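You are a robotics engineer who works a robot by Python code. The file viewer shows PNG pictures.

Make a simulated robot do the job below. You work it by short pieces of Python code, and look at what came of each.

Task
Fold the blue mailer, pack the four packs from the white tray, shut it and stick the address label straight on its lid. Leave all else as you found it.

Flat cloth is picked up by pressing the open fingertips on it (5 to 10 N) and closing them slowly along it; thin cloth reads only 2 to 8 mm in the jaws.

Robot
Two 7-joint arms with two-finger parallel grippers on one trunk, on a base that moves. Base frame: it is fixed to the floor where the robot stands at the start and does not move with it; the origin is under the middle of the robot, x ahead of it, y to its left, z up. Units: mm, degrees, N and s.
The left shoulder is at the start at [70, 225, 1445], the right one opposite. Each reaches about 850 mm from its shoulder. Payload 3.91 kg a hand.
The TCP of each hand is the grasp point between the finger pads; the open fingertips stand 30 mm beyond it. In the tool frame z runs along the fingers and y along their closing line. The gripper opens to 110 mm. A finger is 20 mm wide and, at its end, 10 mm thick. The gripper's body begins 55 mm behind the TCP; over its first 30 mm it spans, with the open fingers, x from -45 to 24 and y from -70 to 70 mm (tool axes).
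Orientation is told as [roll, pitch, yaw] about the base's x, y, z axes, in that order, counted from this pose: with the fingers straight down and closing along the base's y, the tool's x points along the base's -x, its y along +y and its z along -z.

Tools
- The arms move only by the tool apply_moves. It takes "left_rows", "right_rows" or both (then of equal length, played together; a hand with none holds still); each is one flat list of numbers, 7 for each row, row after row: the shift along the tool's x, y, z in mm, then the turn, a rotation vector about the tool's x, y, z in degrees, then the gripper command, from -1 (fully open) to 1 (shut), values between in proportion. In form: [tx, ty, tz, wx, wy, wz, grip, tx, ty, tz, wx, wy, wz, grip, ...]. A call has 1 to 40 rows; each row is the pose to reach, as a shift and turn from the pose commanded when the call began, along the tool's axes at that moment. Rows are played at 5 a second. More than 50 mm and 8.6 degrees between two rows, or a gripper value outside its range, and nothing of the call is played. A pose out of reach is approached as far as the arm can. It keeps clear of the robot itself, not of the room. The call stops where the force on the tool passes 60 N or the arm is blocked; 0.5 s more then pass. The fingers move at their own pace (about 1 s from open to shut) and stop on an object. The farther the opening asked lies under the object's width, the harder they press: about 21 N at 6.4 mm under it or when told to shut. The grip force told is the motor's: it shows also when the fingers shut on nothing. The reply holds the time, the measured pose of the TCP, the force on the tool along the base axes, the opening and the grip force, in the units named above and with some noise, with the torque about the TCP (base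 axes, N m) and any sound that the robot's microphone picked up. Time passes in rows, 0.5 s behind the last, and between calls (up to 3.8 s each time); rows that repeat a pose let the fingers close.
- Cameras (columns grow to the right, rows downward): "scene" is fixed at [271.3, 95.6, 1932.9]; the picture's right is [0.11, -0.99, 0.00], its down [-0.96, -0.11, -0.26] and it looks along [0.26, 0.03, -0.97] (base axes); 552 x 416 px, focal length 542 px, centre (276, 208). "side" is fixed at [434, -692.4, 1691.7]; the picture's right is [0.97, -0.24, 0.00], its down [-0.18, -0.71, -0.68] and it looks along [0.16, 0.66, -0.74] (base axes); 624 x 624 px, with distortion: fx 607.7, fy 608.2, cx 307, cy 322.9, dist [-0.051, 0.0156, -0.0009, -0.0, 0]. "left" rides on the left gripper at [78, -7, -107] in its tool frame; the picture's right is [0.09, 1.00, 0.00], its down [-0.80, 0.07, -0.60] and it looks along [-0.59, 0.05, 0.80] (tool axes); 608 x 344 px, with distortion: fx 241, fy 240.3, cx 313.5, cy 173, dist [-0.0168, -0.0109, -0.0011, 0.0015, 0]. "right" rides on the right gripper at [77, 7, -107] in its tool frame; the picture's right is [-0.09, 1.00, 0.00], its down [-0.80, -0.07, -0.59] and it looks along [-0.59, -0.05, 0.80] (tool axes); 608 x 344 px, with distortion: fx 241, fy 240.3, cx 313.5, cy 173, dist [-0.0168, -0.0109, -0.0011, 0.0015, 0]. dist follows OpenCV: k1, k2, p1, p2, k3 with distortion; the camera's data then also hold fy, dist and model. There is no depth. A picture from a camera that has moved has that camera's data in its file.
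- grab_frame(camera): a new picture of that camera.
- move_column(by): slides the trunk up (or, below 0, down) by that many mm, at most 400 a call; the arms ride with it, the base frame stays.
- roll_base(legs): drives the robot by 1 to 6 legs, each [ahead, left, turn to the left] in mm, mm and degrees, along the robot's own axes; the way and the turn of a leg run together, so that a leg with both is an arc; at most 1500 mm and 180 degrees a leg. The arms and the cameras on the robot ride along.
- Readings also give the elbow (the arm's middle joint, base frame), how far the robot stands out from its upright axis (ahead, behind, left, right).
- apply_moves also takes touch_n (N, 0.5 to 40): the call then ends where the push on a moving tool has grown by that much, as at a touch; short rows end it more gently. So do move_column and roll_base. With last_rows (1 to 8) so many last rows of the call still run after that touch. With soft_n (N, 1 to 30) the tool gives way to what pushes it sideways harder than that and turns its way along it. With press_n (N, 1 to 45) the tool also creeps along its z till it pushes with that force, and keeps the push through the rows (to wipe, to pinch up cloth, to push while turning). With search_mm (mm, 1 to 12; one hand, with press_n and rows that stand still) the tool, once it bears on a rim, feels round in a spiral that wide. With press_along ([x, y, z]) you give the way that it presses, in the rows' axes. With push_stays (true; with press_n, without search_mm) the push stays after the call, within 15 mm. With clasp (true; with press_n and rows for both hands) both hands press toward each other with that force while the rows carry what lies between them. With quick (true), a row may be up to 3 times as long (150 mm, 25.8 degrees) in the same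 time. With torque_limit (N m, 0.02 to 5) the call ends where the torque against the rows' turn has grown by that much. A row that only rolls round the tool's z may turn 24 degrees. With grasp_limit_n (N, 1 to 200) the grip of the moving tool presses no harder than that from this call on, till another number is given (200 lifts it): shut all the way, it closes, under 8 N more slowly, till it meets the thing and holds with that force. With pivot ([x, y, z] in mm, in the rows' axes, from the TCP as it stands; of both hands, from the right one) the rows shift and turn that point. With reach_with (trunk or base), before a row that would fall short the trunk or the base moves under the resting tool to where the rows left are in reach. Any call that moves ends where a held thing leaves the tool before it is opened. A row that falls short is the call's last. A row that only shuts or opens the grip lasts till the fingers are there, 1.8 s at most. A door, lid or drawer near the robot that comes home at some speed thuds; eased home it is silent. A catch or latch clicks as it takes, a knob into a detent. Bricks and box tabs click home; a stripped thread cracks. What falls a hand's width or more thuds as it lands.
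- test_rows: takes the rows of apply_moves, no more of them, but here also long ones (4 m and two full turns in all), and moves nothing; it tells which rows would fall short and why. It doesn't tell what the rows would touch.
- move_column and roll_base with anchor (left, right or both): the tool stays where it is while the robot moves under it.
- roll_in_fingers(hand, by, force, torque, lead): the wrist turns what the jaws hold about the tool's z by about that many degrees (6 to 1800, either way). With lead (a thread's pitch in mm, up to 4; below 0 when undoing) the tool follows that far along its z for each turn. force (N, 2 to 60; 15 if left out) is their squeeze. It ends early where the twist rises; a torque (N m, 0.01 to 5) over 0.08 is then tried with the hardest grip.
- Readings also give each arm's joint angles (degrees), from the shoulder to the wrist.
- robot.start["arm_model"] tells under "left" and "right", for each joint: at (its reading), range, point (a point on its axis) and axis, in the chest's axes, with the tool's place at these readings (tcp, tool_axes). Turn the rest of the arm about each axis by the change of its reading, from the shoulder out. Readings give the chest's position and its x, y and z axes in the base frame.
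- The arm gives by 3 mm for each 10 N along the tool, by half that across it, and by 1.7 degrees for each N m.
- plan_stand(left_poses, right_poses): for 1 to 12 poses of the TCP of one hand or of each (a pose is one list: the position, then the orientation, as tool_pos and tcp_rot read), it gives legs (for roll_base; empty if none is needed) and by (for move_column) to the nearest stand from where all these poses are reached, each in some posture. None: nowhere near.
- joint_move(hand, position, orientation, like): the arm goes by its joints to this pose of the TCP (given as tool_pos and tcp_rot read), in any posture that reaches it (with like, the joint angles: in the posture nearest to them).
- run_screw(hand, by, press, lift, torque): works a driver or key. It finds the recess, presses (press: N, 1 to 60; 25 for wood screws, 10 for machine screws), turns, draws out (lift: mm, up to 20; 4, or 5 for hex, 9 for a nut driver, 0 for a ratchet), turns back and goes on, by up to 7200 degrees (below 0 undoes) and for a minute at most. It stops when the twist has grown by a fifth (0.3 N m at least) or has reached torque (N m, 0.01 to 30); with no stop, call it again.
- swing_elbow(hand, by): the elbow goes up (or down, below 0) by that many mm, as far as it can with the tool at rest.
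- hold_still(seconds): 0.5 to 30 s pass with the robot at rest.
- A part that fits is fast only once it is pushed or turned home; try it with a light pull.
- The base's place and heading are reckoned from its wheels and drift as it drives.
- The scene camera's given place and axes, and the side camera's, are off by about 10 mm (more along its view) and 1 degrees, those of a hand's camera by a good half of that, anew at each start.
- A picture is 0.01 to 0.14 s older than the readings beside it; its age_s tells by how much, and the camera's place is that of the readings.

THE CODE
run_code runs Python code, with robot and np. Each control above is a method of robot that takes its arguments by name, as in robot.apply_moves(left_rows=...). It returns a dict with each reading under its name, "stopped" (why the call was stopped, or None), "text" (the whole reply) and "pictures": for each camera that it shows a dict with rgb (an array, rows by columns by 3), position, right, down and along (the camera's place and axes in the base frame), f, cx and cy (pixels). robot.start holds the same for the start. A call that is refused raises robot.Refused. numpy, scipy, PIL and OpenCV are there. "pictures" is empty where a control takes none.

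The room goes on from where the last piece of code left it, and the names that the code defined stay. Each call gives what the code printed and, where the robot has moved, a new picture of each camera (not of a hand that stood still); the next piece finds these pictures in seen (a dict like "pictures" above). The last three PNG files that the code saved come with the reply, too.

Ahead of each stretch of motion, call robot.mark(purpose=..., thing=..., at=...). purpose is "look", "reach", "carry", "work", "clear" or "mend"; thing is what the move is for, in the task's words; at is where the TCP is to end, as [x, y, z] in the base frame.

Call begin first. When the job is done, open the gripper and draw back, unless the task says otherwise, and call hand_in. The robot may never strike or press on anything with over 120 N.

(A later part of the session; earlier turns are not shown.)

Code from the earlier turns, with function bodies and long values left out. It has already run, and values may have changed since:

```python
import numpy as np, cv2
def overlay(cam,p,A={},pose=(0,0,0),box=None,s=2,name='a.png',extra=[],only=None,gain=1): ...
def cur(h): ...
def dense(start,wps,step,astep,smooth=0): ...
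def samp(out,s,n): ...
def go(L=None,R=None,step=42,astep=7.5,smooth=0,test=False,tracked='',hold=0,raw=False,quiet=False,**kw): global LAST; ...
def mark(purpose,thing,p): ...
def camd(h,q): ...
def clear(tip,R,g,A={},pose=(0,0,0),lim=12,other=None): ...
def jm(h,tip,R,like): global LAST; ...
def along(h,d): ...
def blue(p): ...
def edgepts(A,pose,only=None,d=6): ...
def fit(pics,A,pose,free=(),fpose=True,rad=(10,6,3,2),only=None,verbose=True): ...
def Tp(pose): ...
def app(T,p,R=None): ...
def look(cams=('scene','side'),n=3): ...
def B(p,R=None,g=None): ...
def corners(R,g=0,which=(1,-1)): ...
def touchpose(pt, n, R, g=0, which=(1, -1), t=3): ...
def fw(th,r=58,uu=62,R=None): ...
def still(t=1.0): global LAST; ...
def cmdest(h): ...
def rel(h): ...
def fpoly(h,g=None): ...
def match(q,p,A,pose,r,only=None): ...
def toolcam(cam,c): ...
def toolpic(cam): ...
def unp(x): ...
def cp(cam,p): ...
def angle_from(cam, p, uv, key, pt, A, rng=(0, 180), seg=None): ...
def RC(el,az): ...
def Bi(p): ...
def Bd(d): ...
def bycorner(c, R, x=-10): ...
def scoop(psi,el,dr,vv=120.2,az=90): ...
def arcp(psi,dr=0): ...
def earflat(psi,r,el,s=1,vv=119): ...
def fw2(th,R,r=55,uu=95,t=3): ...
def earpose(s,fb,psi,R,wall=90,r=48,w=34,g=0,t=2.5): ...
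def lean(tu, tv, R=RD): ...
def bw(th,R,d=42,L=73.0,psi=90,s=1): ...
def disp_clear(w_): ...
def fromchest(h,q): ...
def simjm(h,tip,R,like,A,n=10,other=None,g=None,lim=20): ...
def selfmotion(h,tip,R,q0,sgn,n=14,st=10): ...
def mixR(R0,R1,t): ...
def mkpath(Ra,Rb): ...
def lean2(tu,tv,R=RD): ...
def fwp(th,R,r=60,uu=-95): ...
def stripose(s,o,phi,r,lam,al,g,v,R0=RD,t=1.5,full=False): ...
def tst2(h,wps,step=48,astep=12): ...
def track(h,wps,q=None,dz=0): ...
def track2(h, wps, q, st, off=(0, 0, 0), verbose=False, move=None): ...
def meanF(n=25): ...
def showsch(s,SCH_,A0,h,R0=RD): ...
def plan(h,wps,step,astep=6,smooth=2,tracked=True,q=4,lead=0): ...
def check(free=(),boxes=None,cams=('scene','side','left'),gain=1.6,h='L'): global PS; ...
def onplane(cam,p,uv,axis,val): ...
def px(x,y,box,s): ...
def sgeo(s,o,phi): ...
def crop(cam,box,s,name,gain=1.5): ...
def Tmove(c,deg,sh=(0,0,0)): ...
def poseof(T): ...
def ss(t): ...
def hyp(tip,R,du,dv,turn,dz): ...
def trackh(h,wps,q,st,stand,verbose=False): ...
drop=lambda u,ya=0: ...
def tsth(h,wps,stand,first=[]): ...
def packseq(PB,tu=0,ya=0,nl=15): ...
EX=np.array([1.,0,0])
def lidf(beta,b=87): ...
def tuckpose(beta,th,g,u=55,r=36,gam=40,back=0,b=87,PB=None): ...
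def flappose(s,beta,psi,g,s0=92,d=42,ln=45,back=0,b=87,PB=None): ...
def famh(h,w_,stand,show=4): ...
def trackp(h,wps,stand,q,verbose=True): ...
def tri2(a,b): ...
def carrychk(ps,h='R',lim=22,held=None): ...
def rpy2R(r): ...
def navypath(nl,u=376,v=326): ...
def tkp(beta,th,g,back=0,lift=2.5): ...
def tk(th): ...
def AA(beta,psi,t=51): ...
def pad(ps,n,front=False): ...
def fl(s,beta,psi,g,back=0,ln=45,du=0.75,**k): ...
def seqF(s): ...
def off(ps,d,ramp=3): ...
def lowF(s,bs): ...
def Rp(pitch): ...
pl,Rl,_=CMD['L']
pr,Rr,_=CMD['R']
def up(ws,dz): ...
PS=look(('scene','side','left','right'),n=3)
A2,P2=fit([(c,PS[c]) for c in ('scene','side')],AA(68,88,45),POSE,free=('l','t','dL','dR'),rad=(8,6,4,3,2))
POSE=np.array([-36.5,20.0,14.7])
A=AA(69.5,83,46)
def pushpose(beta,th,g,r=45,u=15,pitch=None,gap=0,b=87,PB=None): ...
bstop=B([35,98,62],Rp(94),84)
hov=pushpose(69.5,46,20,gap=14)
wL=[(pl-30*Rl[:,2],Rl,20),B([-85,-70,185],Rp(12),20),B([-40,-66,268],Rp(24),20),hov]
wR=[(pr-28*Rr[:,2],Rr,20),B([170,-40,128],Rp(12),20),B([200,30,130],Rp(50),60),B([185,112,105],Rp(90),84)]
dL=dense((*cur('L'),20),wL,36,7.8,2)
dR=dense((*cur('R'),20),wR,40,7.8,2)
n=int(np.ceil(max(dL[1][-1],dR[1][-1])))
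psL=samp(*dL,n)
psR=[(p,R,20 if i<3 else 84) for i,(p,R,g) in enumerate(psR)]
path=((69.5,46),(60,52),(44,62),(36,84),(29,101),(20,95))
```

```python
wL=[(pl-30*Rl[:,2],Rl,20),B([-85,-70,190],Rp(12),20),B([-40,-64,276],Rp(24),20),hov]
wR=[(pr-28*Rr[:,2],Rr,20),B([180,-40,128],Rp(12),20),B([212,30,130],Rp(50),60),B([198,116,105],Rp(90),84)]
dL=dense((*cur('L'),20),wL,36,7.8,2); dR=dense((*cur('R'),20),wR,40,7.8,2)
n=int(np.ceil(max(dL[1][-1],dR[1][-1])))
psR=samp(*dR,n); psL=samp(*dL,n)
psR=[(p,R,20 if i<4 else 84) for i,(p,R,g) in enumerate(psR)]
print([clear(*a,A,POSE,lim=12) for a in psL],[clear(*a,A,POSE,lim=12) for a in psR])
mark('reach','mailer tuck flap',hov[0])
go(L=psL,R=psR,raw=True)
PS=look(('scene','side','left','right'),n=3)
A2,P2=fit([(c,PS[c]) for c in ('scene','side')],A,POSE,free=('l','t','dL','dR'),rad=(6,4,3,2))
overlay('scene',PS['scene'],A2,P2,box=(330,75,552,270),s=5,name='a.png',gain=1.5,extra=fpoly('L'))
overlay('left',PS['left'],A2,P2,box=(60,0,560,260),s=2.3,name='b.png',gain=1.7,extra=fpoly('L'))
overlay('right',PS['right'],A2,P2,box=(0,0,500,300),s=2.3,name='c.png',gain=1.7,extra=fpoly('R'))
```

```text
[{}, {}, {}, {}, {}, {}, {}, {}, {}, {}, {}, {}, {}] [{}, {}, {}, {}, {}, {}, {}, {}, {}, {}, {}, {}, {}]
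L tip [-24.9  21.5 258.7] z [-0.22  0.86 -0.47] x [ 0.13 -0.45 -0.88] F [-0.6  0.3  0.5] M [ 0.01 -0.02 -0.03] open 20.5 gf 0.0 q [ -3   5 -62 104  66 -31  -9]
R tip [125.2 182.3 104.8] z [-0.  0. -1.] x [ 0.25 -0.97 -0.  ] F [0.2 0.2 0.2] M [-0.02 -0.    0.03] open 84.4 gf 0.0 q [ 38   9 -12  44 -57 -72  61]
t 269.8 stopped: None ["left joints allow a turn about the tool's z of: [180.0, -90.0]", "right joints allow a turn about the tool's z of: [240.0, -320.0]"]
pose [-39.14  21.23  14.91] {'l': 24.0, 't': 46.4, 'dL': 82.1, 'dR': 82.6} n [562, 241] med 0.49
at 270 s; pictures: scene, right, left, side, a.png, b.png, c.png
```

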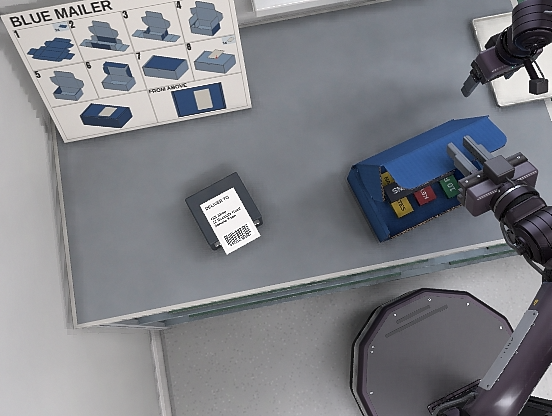

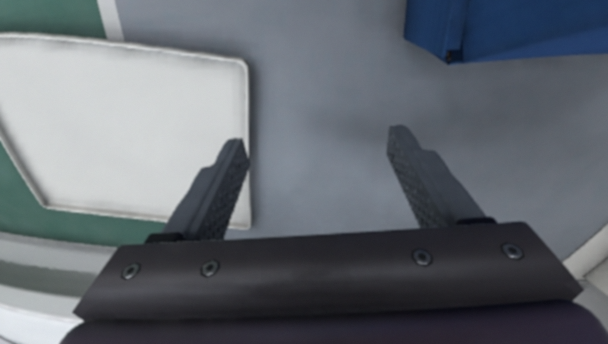

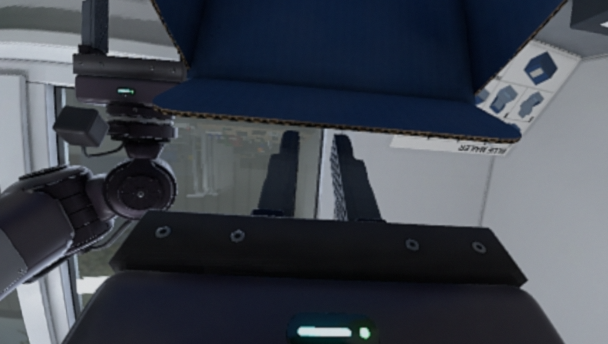

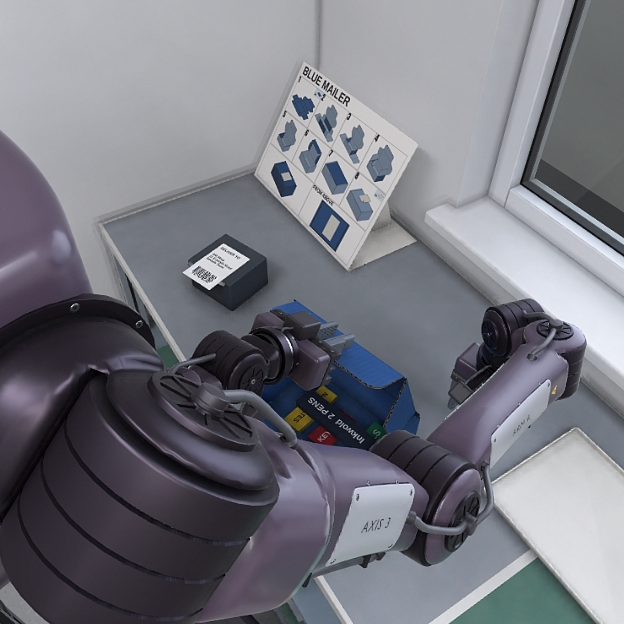

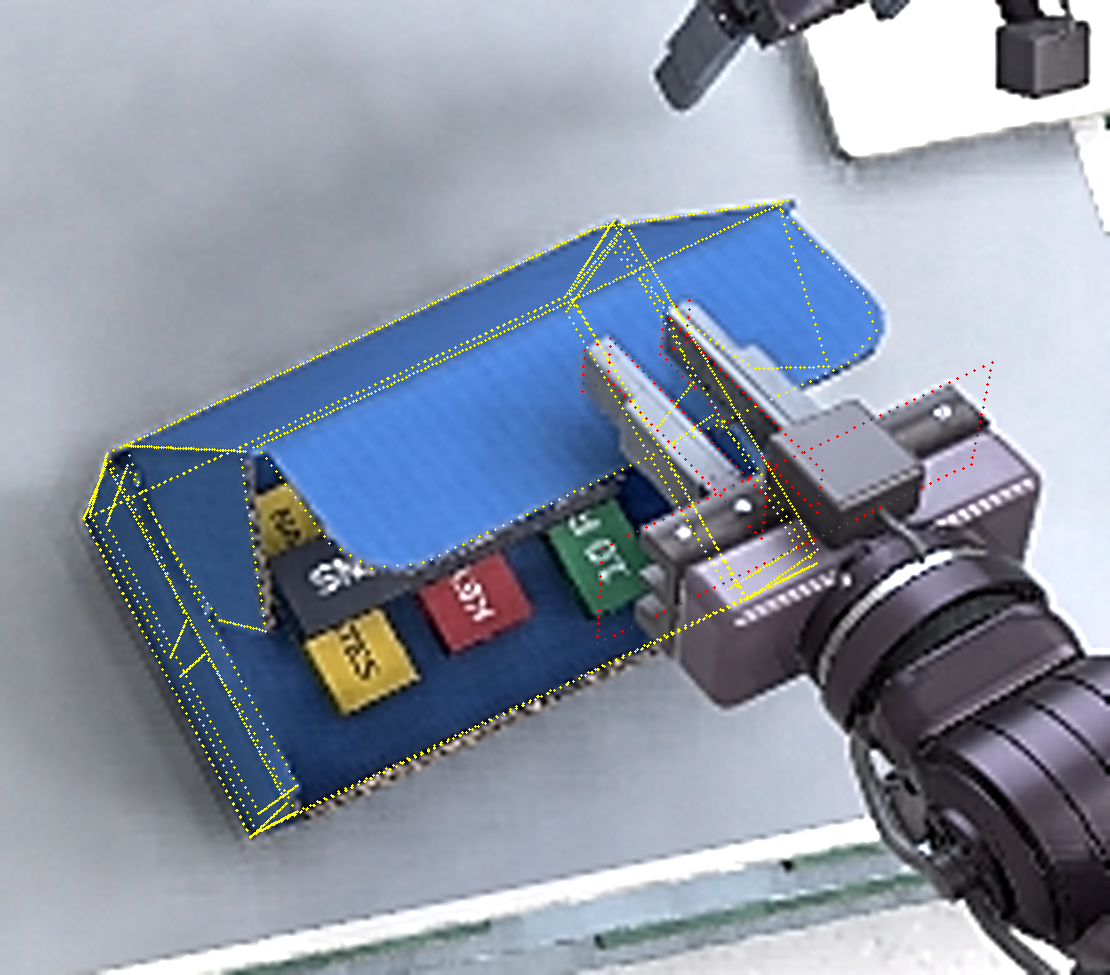

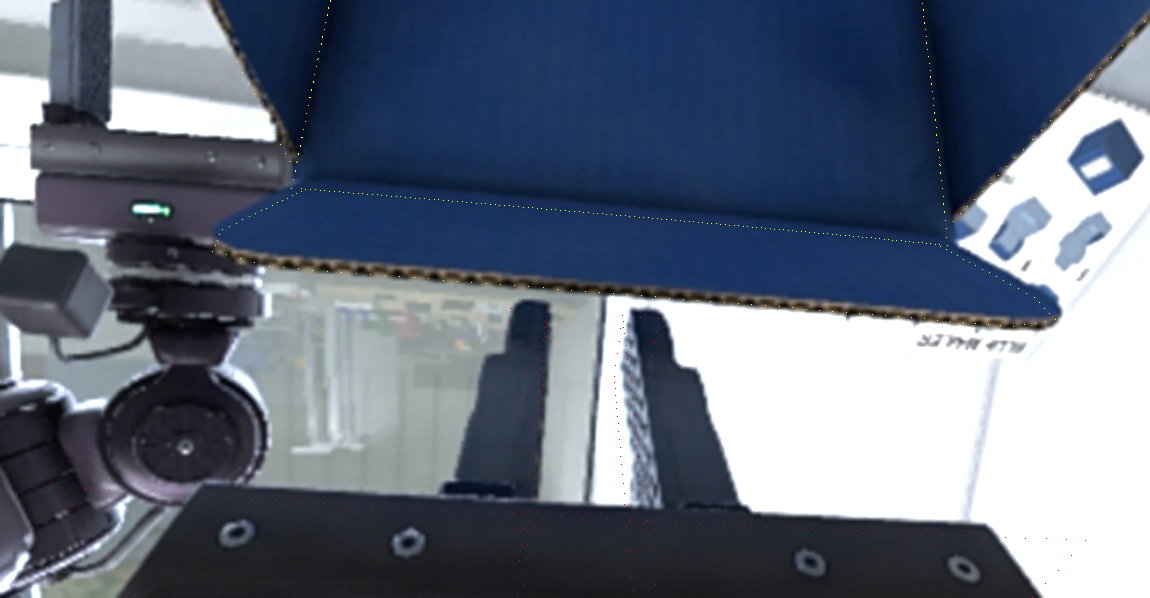

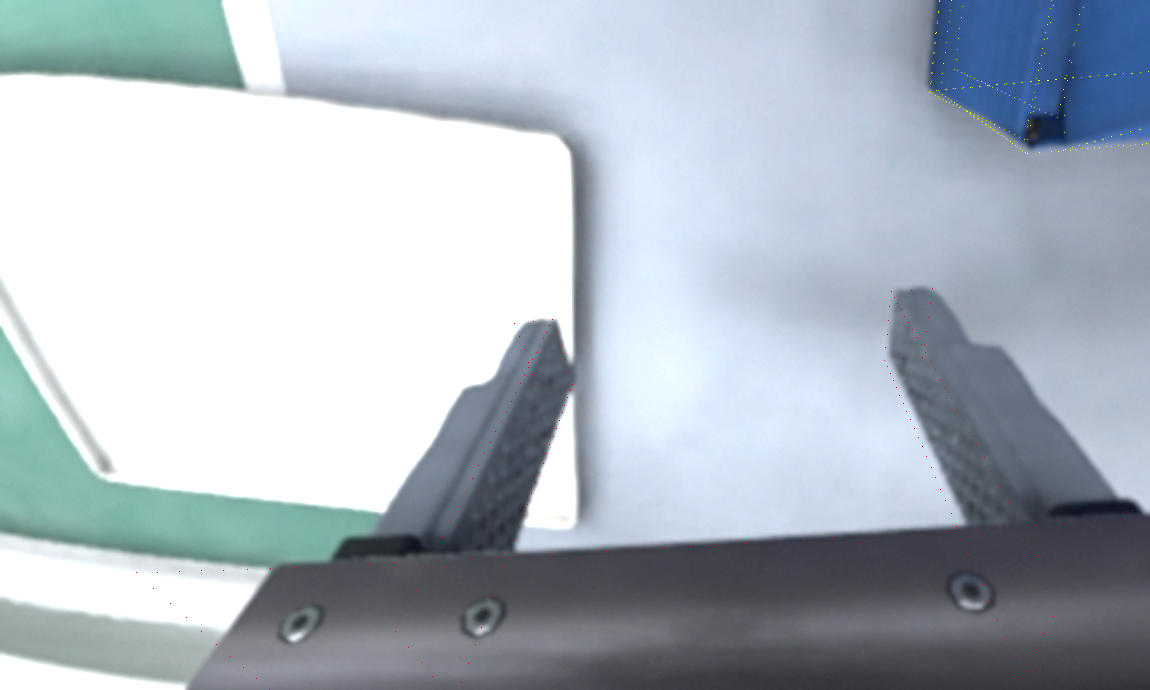

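```python
POSE=np.array([-38.5,20.0,14.8]); PBL=np.array([-37.5,18.0,14.8])
def pp(b_,t,gap=0,**k): return pushpose(b_,t,20,gap=gap,PB=PBL,**k)
rows=[pp(69.5,46,4),pp(68,48),pp(65,50),pp(61,52),pp(57,54)]
mark('work','mailer lid',pp(20,95)[0])
go(L=rows,raw=True)
PS=look(('scene','side','left','right'),n=3)
A2,P2=fit([(c,PS[c]) for c in ('scene','side')],AA(57,87,54),POSE,free=('l','t','dL','dR'),rad=(6,4,3,2))
overlay('scene',PS['scene'],A2,P2,box=(330,75,552,270),s=5,name='a.png',gain=1.5,extra=fpoly('L'))
overlay('left',PS['left'],A2,P2,box=(60,0,560,260),s=2.3,name='b.png',gain=1.7,extra=fpoly('L'))
```

```text
L tip [-12.9 -19.7 215.6] z [-0.23  0.89 -0.4 ] x [ 0.11 -0.38 -0.92] F [ 0.7 -1.6  1.4] M [0.02 0.06 0.  ] open 20.4 gf 0.0 q [ -7   8 -67  99  66 -20   0]
R tip [125.5 182.  104.9] z [-0.  0. -1.] x [ 0.25 -0.97 -0.  ] F [ 0.1 -0.7  1.2] M [ 0.02 -0.02  0.02] open 84.4 gf 0.1 q [ 38   9 -12  44 -57 -72  61]
t 271.2 stopped: None ["left joints allow a turn about the tool's z of: [180.0, -130.0]"]
pose [-39.21  21.22  15.34] {'l': 28.8, 't': 67.7, 'dL': 86.3, 'dR': 83.2} n [513, 159] med 0.7
at 271 s; pictures: scene, left, side, a.png, b.png
```

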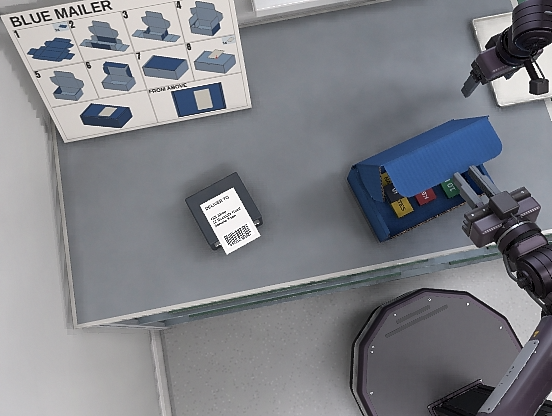

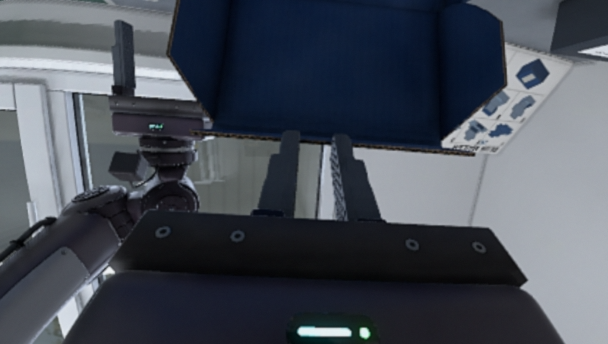

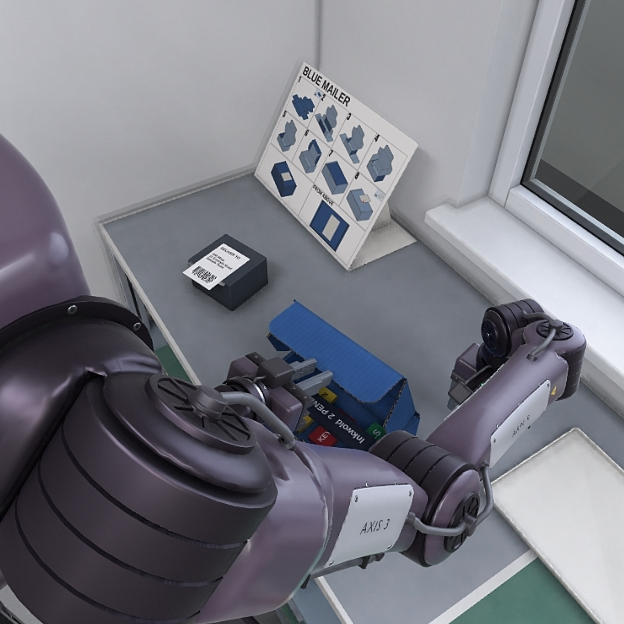

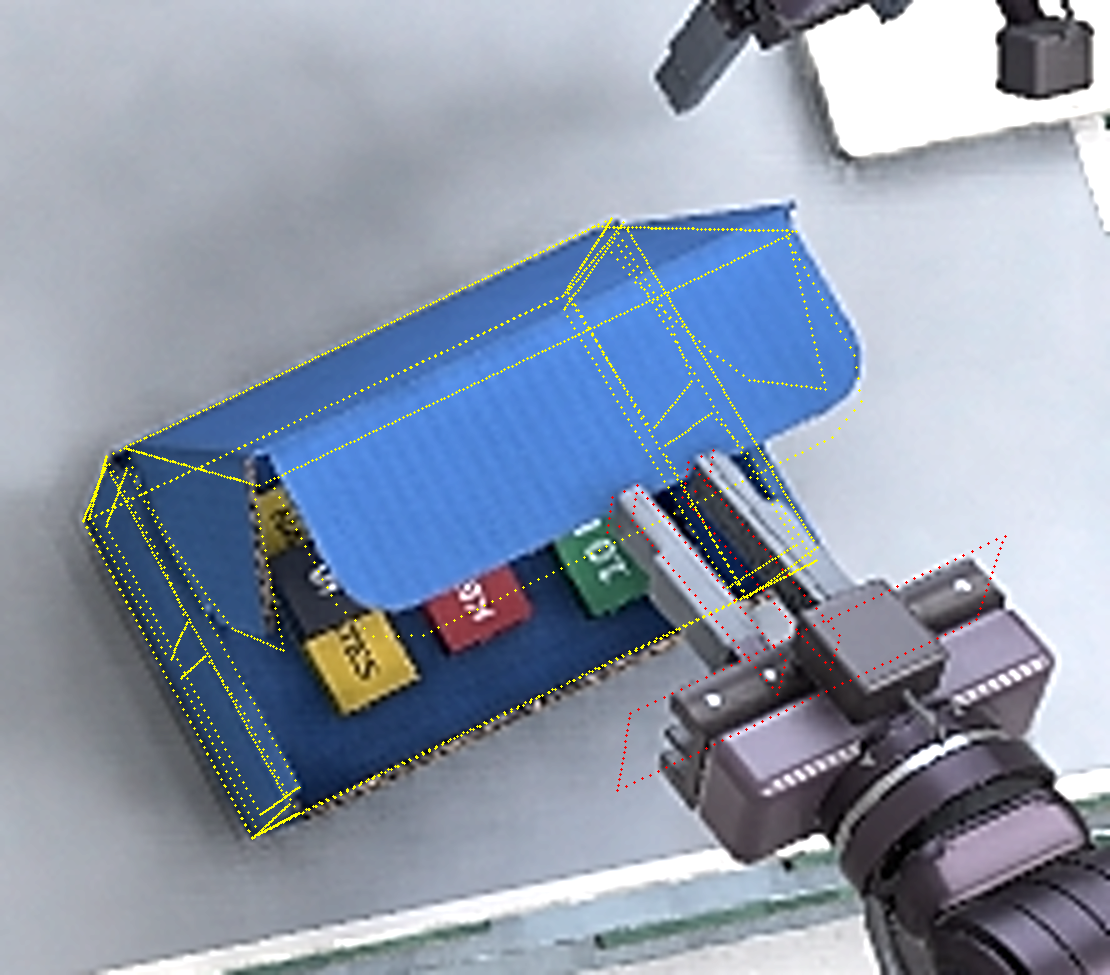

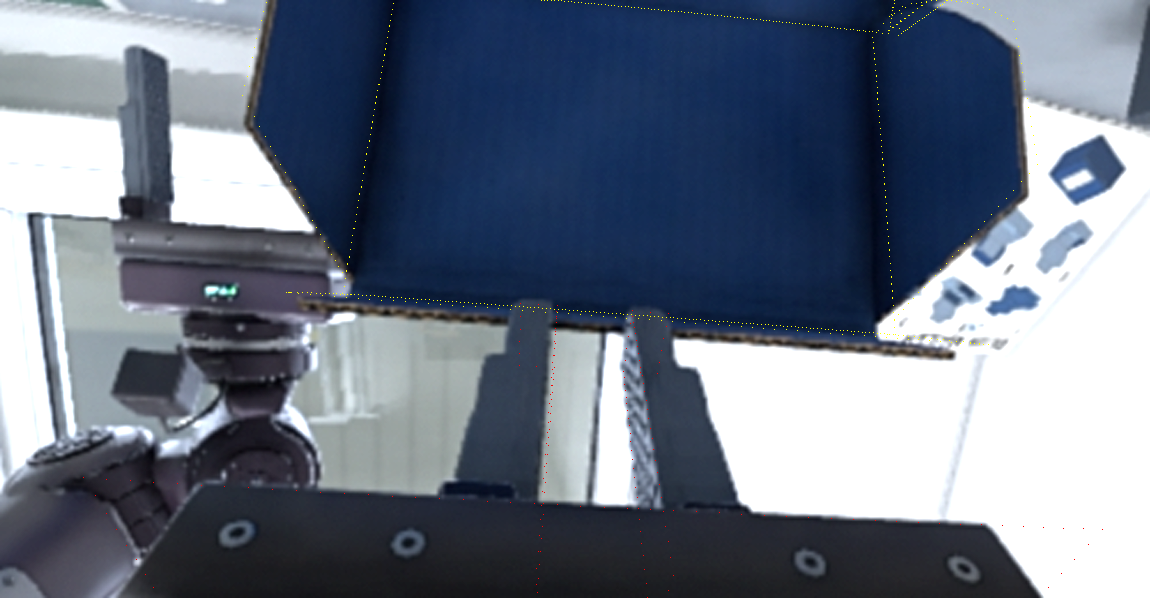

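```python
A2,P2=fit([(c,PS[c]) for c in ('scene','side')],AA(69.3,82,72),POSE,free=('l','t','dL','dR'),rad=(4,3,2))
overlay('left',PS['left'],A2,P2,box=(130,0,560,200),s=2.7,name='a.png',gain=2.0,extra=fpoly('L'))
POSE=np.array([-38.5,20.0,14.8]); A=AA(69.3,82,46)
PBS={1:np.array([-38.5,20.0,14.8]),-1:np.array([-37.3,17.5,14.8])}
def rpush(beta,psi,gap=0,g=84,d=50,s0=88,ln=25):
    H,es,en=lidf(beta); ef=np.cos(np.radians(psi))*EX+np.sin(np.radians(psi))*en; no=np.sin(np.radians(psi))*EX-np.cos(np.radians(psi))*en
    R=lean(ln,0); c=H+110*EX+s0*es+d*ef+(2+gap)*no
    return (*app(Tp(PBS[1]),c-(g/2+9.5)*R[:,1],R),g)
def rhold(beta,gap=0,s0=48,u=40,pitch=97,g=84):
    H,es,en=lidf(beta); R=Rp(pitch); c=H+s0*es-(2.5+gap)*en+u*EX
    return B(c-9*R[:,0],R,g)
cL=cur('L')
preL=fl(-1,69.3,82,30,56)
wL=[(cL[0]-22*cL[1][:,2],cL[1],20),B([-60,-68,200],Rp(24),30),(preL[0]-8*preL[1][:,2],preL[1],30),preL]
wR=[B([205,50,115],lean(14,0),84),rpush(69.3,83,12)]
dL=dense((*cur('L'),20),wL,30,7.8,2); dR=dense((*cur('R'),84),wR,30,7.8,2)
n=int(np.ceil(max(dL[1][-1],dR[1][-1]))); psR=samp(*dR,n); psL=[(p,R,30) for p,R,g in samp(*dL,n)]
for a,b_ in zip(psL,psR): print(np.round(Bi(a[0])),clear(*a,A,POSE,lim=18,other=b_),np.round(Bi(b_[0])),clear(*b_,A,POSE,lim=18))
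bs=[(69.3,82),(69.3,90),(69,96),(65,96),(61,96),(57,95),(53,94),(50,93.5),(47.5,93)]
l2=[fl(-1,69.3,82,30,28),fl(-1,69.3,82,0)]+[fl(-1,b_,p,0) for b_,p in bs]; r2=[rpush(69.3,83,8),rpush(69.3,83,3)]+[rpush(b_,p) for b_,p in bs]
go(L=psL+l2,R=psR+r2,raw=True,test=True)
for b_,p in bs[::2]: print(b_,clear(*rpush(b_,p),AA(b_,p,46),POSE,lim=20))
print(clear(*rhold(47.5),AA(47.5,90,46),POSE,lim=40,other=pp(47.5,46,14)))
```

```text
pose [-38.73  21.26  15.06] {'l': 24.2, 't': 72.2, 'dL': 83.8, 'dR': 83.1} n [566, 280] med 0.47
[  6. -65. 222.] {'hands': 164.0} [201.  95. 108.] {}
[-22. -67. 212.] {'hands': 184.0} [203.  76. 111.] {}
[-51. -68. 203.] {'hands': 204.0} [204.  57. 114.] {}
[-77. -63. 193.] {'hands': 221.0} [198.  39. 116.] {}
[-103.  -56.  183.] {'hands': 229.0} [187.  22. 118.] {}
[-122.  -44.  171.] {'hands': 231.0} [177.   5. 121.] {'fp-dR': 11.3}
rows 17 every row is in reach
69.3 {'fp-dR': 0.2}
69 {'fp-dR': 0.6, 'body-l': 18.6}
61 {'fp-dR': 0.7, 'body-l': 17.3}
53 {'fp-l': 19.2, 'fp-dR': 1.0, 'body-l': 18.6}
47.5 {'fp-l': 18.1, 'fp-dR': 1.2, 'body-l': 19.4}
{'fp-b': 36.9, 'fp-l': 1.4, 'fm-b': 36.9, 'fm-l': 1.4, 'fm-dR': 18.1, 'fm-rR': 39.1, 'fm-iR': 39.1, 'hands': 44.0}
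at 271 s; pictures: scene, side, a.png
```

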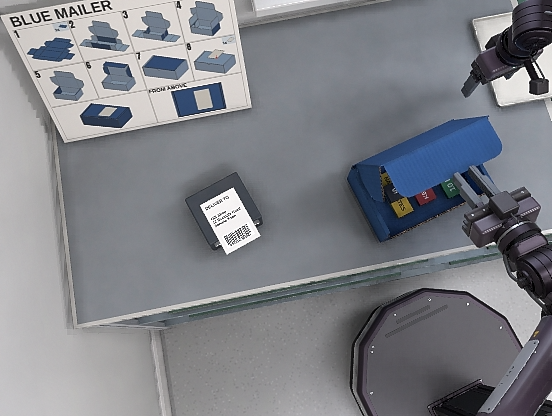

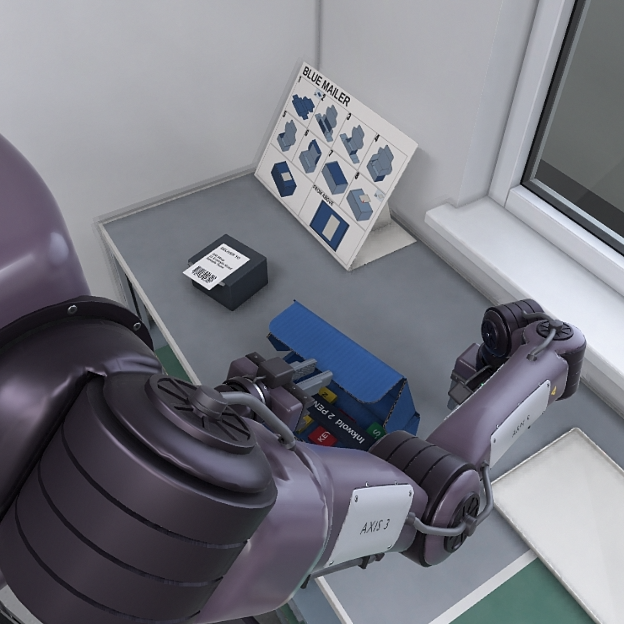

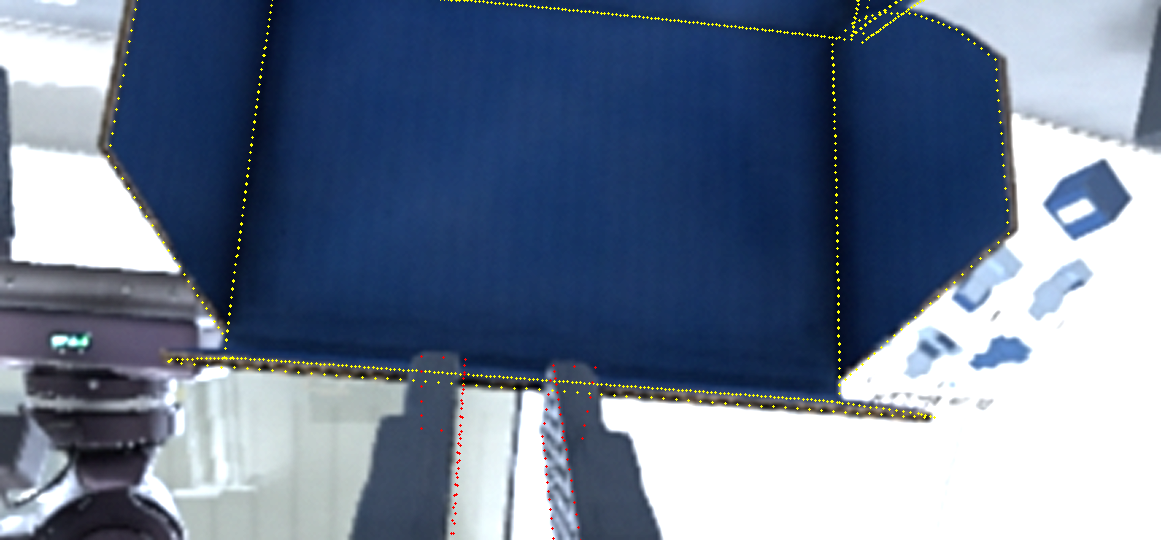

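```python
mark('mend','mailer dust flaps',fl(-1,69.3,83,30)[0])
go(L=psL,R=psR,raw=True)
PS=look(('scene','side','left','right'),n=3)
A2,P2=fit([(c,PS[c]) for c in ('scene','side')],AA(69.3,83,46),POSE,free=('l','t','dL','dR'),rad=(5,4,3,2))
overlay('scene',PS['scene'],A2,P2,box=(330,75,552,270),s=5,name='a.png',gain=1.5,extra=fpoly('L')+fpoly('R'))
overlay('left',PS['left'],A2,P2,box=(130,0,500,260),s=3,name='b.png',gain=2,extra=fpoly('L'))
overlay('right',PS['right'],A2,P2,box=(230,0,608,260),s=3,name='c.png',gain=1.5,extra=fpoly('R'))
```

```text
L tip [-145.5  -54.3  172.1] z [-0.14  0.9  -0.42] x [ 0.01 -0.42 -0.91] F [ 0.3  0.2 -0.2] M [-0.01  0.03  0.02] open 30.4 gf 0.0 q [-10  38 -60 108  50 -20  20]
R tip [132.3  69.6 121. ] z [-0.41 -0.11 -0.91] x [ 0.25 -0.97 -0.  ] F [ 0.8  1.3 -0.2] M [-0.01 -0.03 -0.04] open 84.4 gf 0.1 q [ 36  42 -51  76 -69 -10 103]
t 275.1 stopped: None ["left joints allow a turn about the tool's z of: [210.0, -180.0]", "right joints allow a turn about the tool's z of: [80.0, -310.0]"]
pose [-37.9   21.72  14.89] {'l': 24.0, 't': 49.1, 'dL': 84.2, 'dR': 83.8} n [562, 513] med 0.55
at 275 s; pictures: scene, right, left, side, a.png, b.png, c.png
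```

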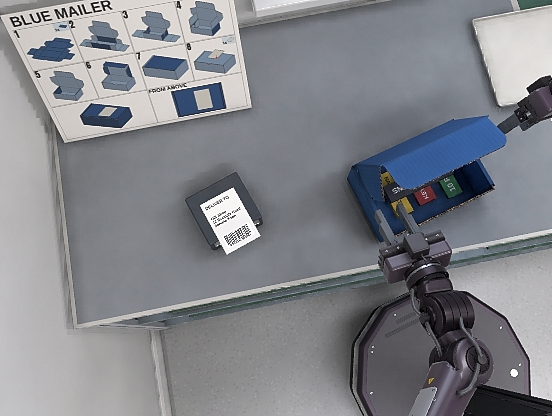

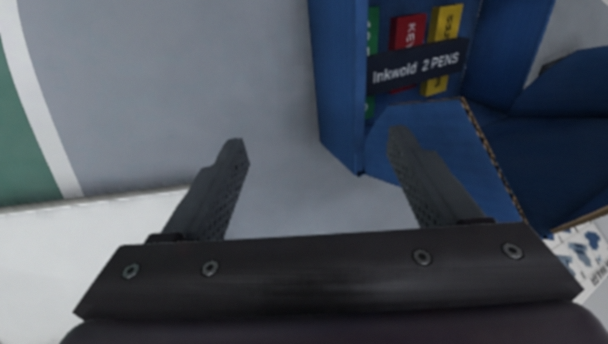

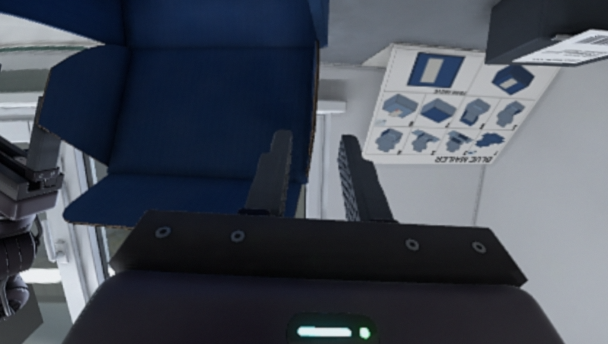

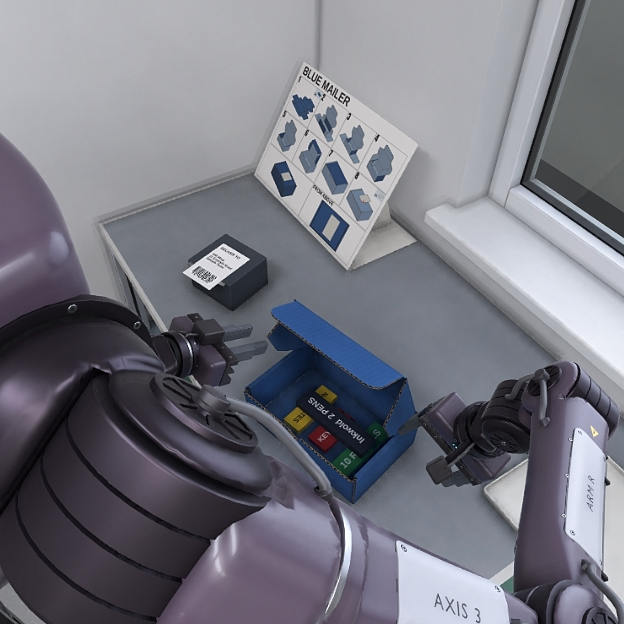

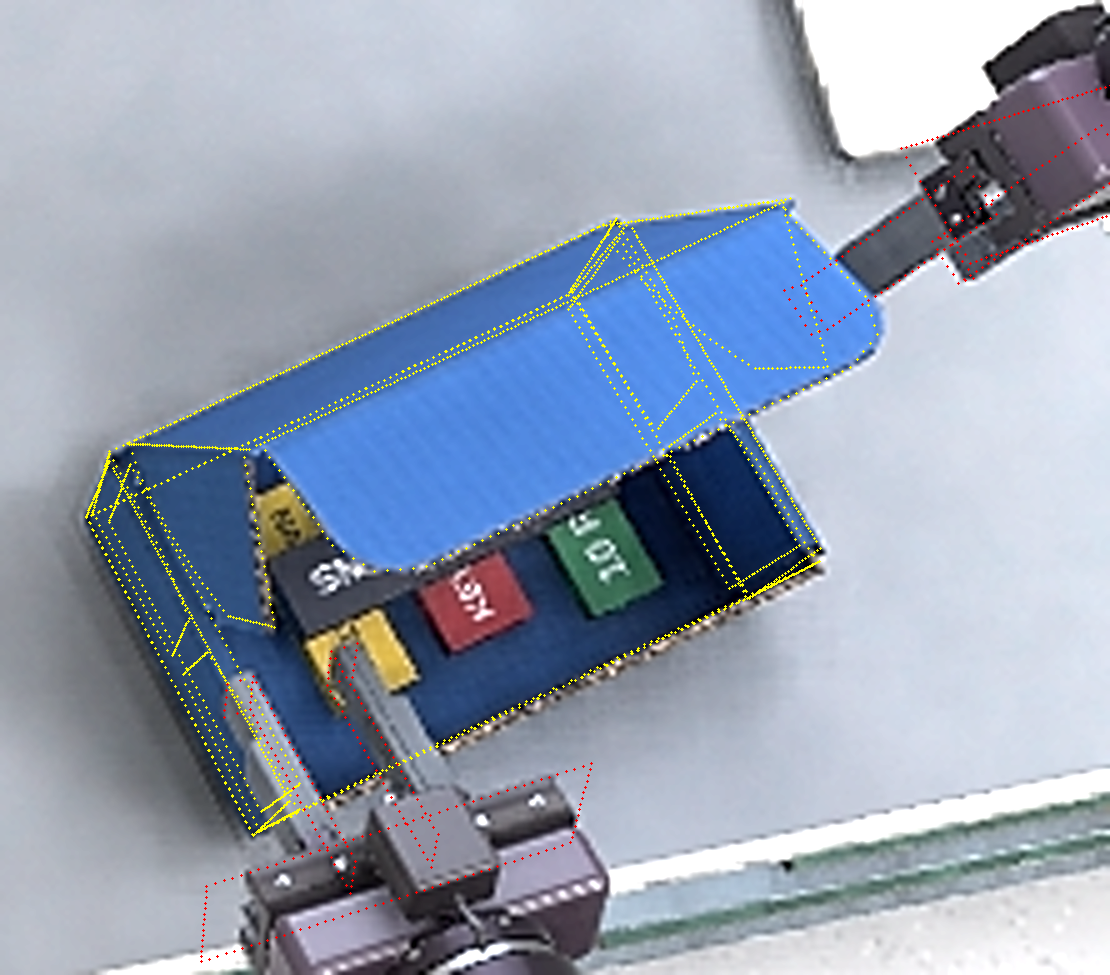

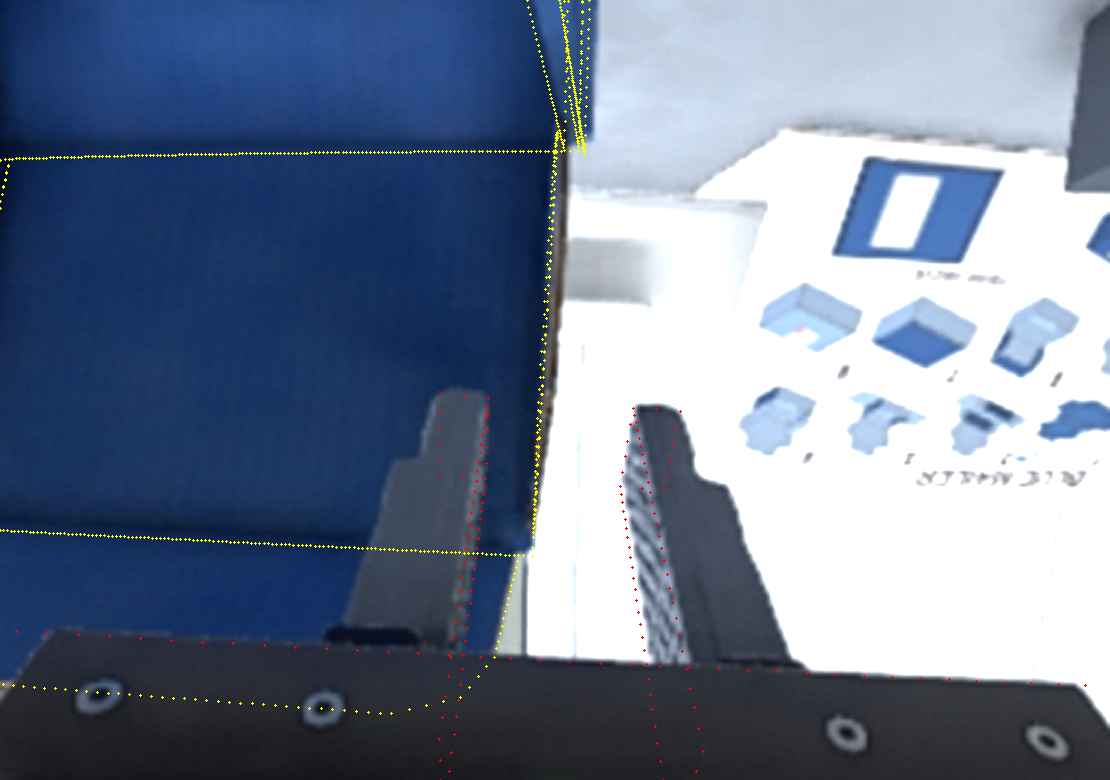

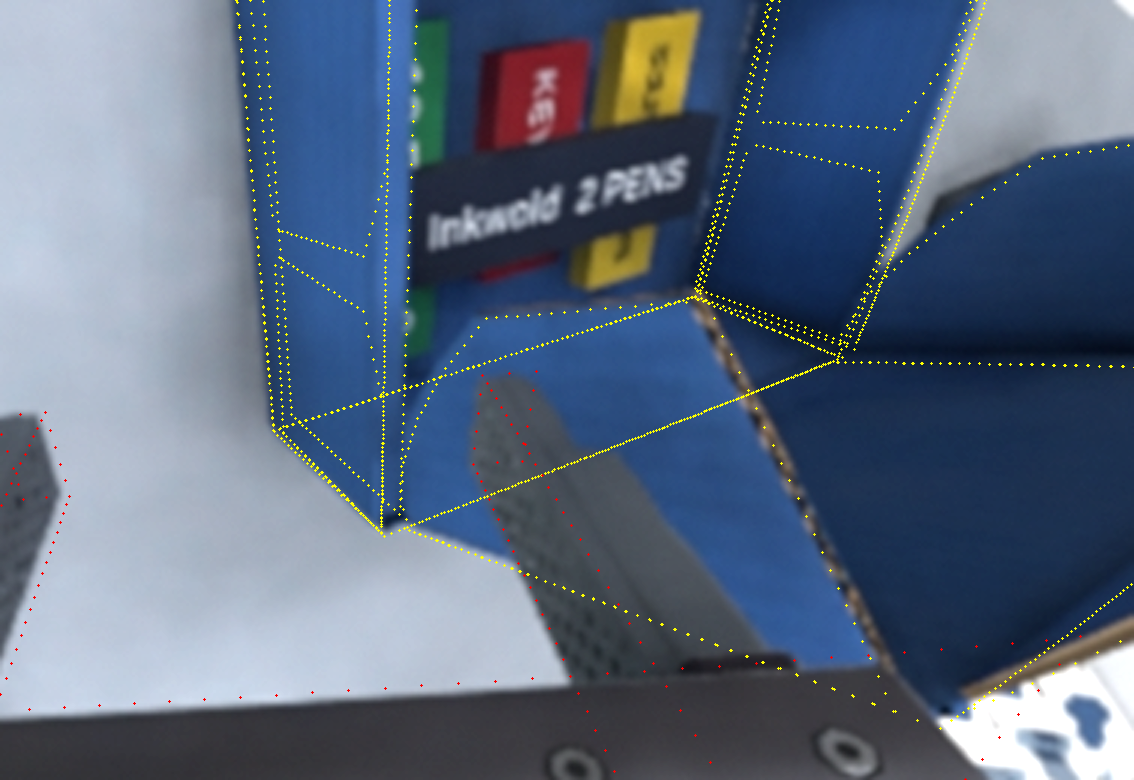

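```python
l1=[fl(-1,69.3,83.5,30,30),fl(-1,69.3,84,30,8),fl(-1,69.3,84,0),fl(-1,69.3,84,0),fl(-1,69.3,84,0),fl(-1,69.3,84,0)]
r1=[rpush(69.3,84,g_) for g_ in (10,8,6,4,3,2)]
bs=[(69.5,88),(69.6,93),(69.3,97),(66,97),(62,96.5)]
go(L=l1+[fl(-1,b_,p,0) for b_,p in bs],R=r1+[rpush(b_,p) for b_,p in bs],raw=True)
PS=look(('scene','side','left','right'),n=3)
A2,P2=fit([(c,PS[c]) for c in ('scene','side')],AA(62,96,48),POSE,free=('l','t','dL','dR'),rad=(5,4,3,2))
overlay('scene',PS['scene'],A2,P2,box=(330,75,552,270),s=5,name='a.png',gain=1.5,extra=fpoly('L')+fpoly('R'))
overlay('left',PS['left'],A2,P2,box=(0,0,500,260),s=2.3,name='b.png',gain=2,extra=fpoly('L'))
overlay('right',PS['right'],A2,P2,box=(230,0,608,260),s=3,name='c.png',gain=1.5,extra=fpoly('R'))
```

```text
L tip [-138.1   -6.   138.5] z [-0.32  0.9  -0.28] x [ 0.15 -0.25 -0.96] F [-3.  -0.2  1.6] M [0.2  0.03 0.06] open 2.3 gf 20.9 q [ -5  18 -60  85  59  -9  26]
R tip [109.9  55.  108.6] z [-0.41 -0.1  -0.91] x [ 0.25 -0.97 -0.  ] F [1.9 1.9 0. ] M [-0.03  0.02 -0.08] open 84.2 gf 0.1 q [ 34  40 -52  77 -66 -13 105]
t 277.7 stopped: None ["left joints allow a turn about the tool's z of: [220.0, -170.0]", "right joints allow a turn about the tool's z of: [80.0, -320.0]"]
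pose [-38.46  22.8   14.78] {'l': 31.6, 't': 46.4, 'dL': 93.2, 'dR': 98.8} n [468, 415] med 0.56
at 278 s; pictures: scene, right, left, side, a.png, b.png, c.png
```

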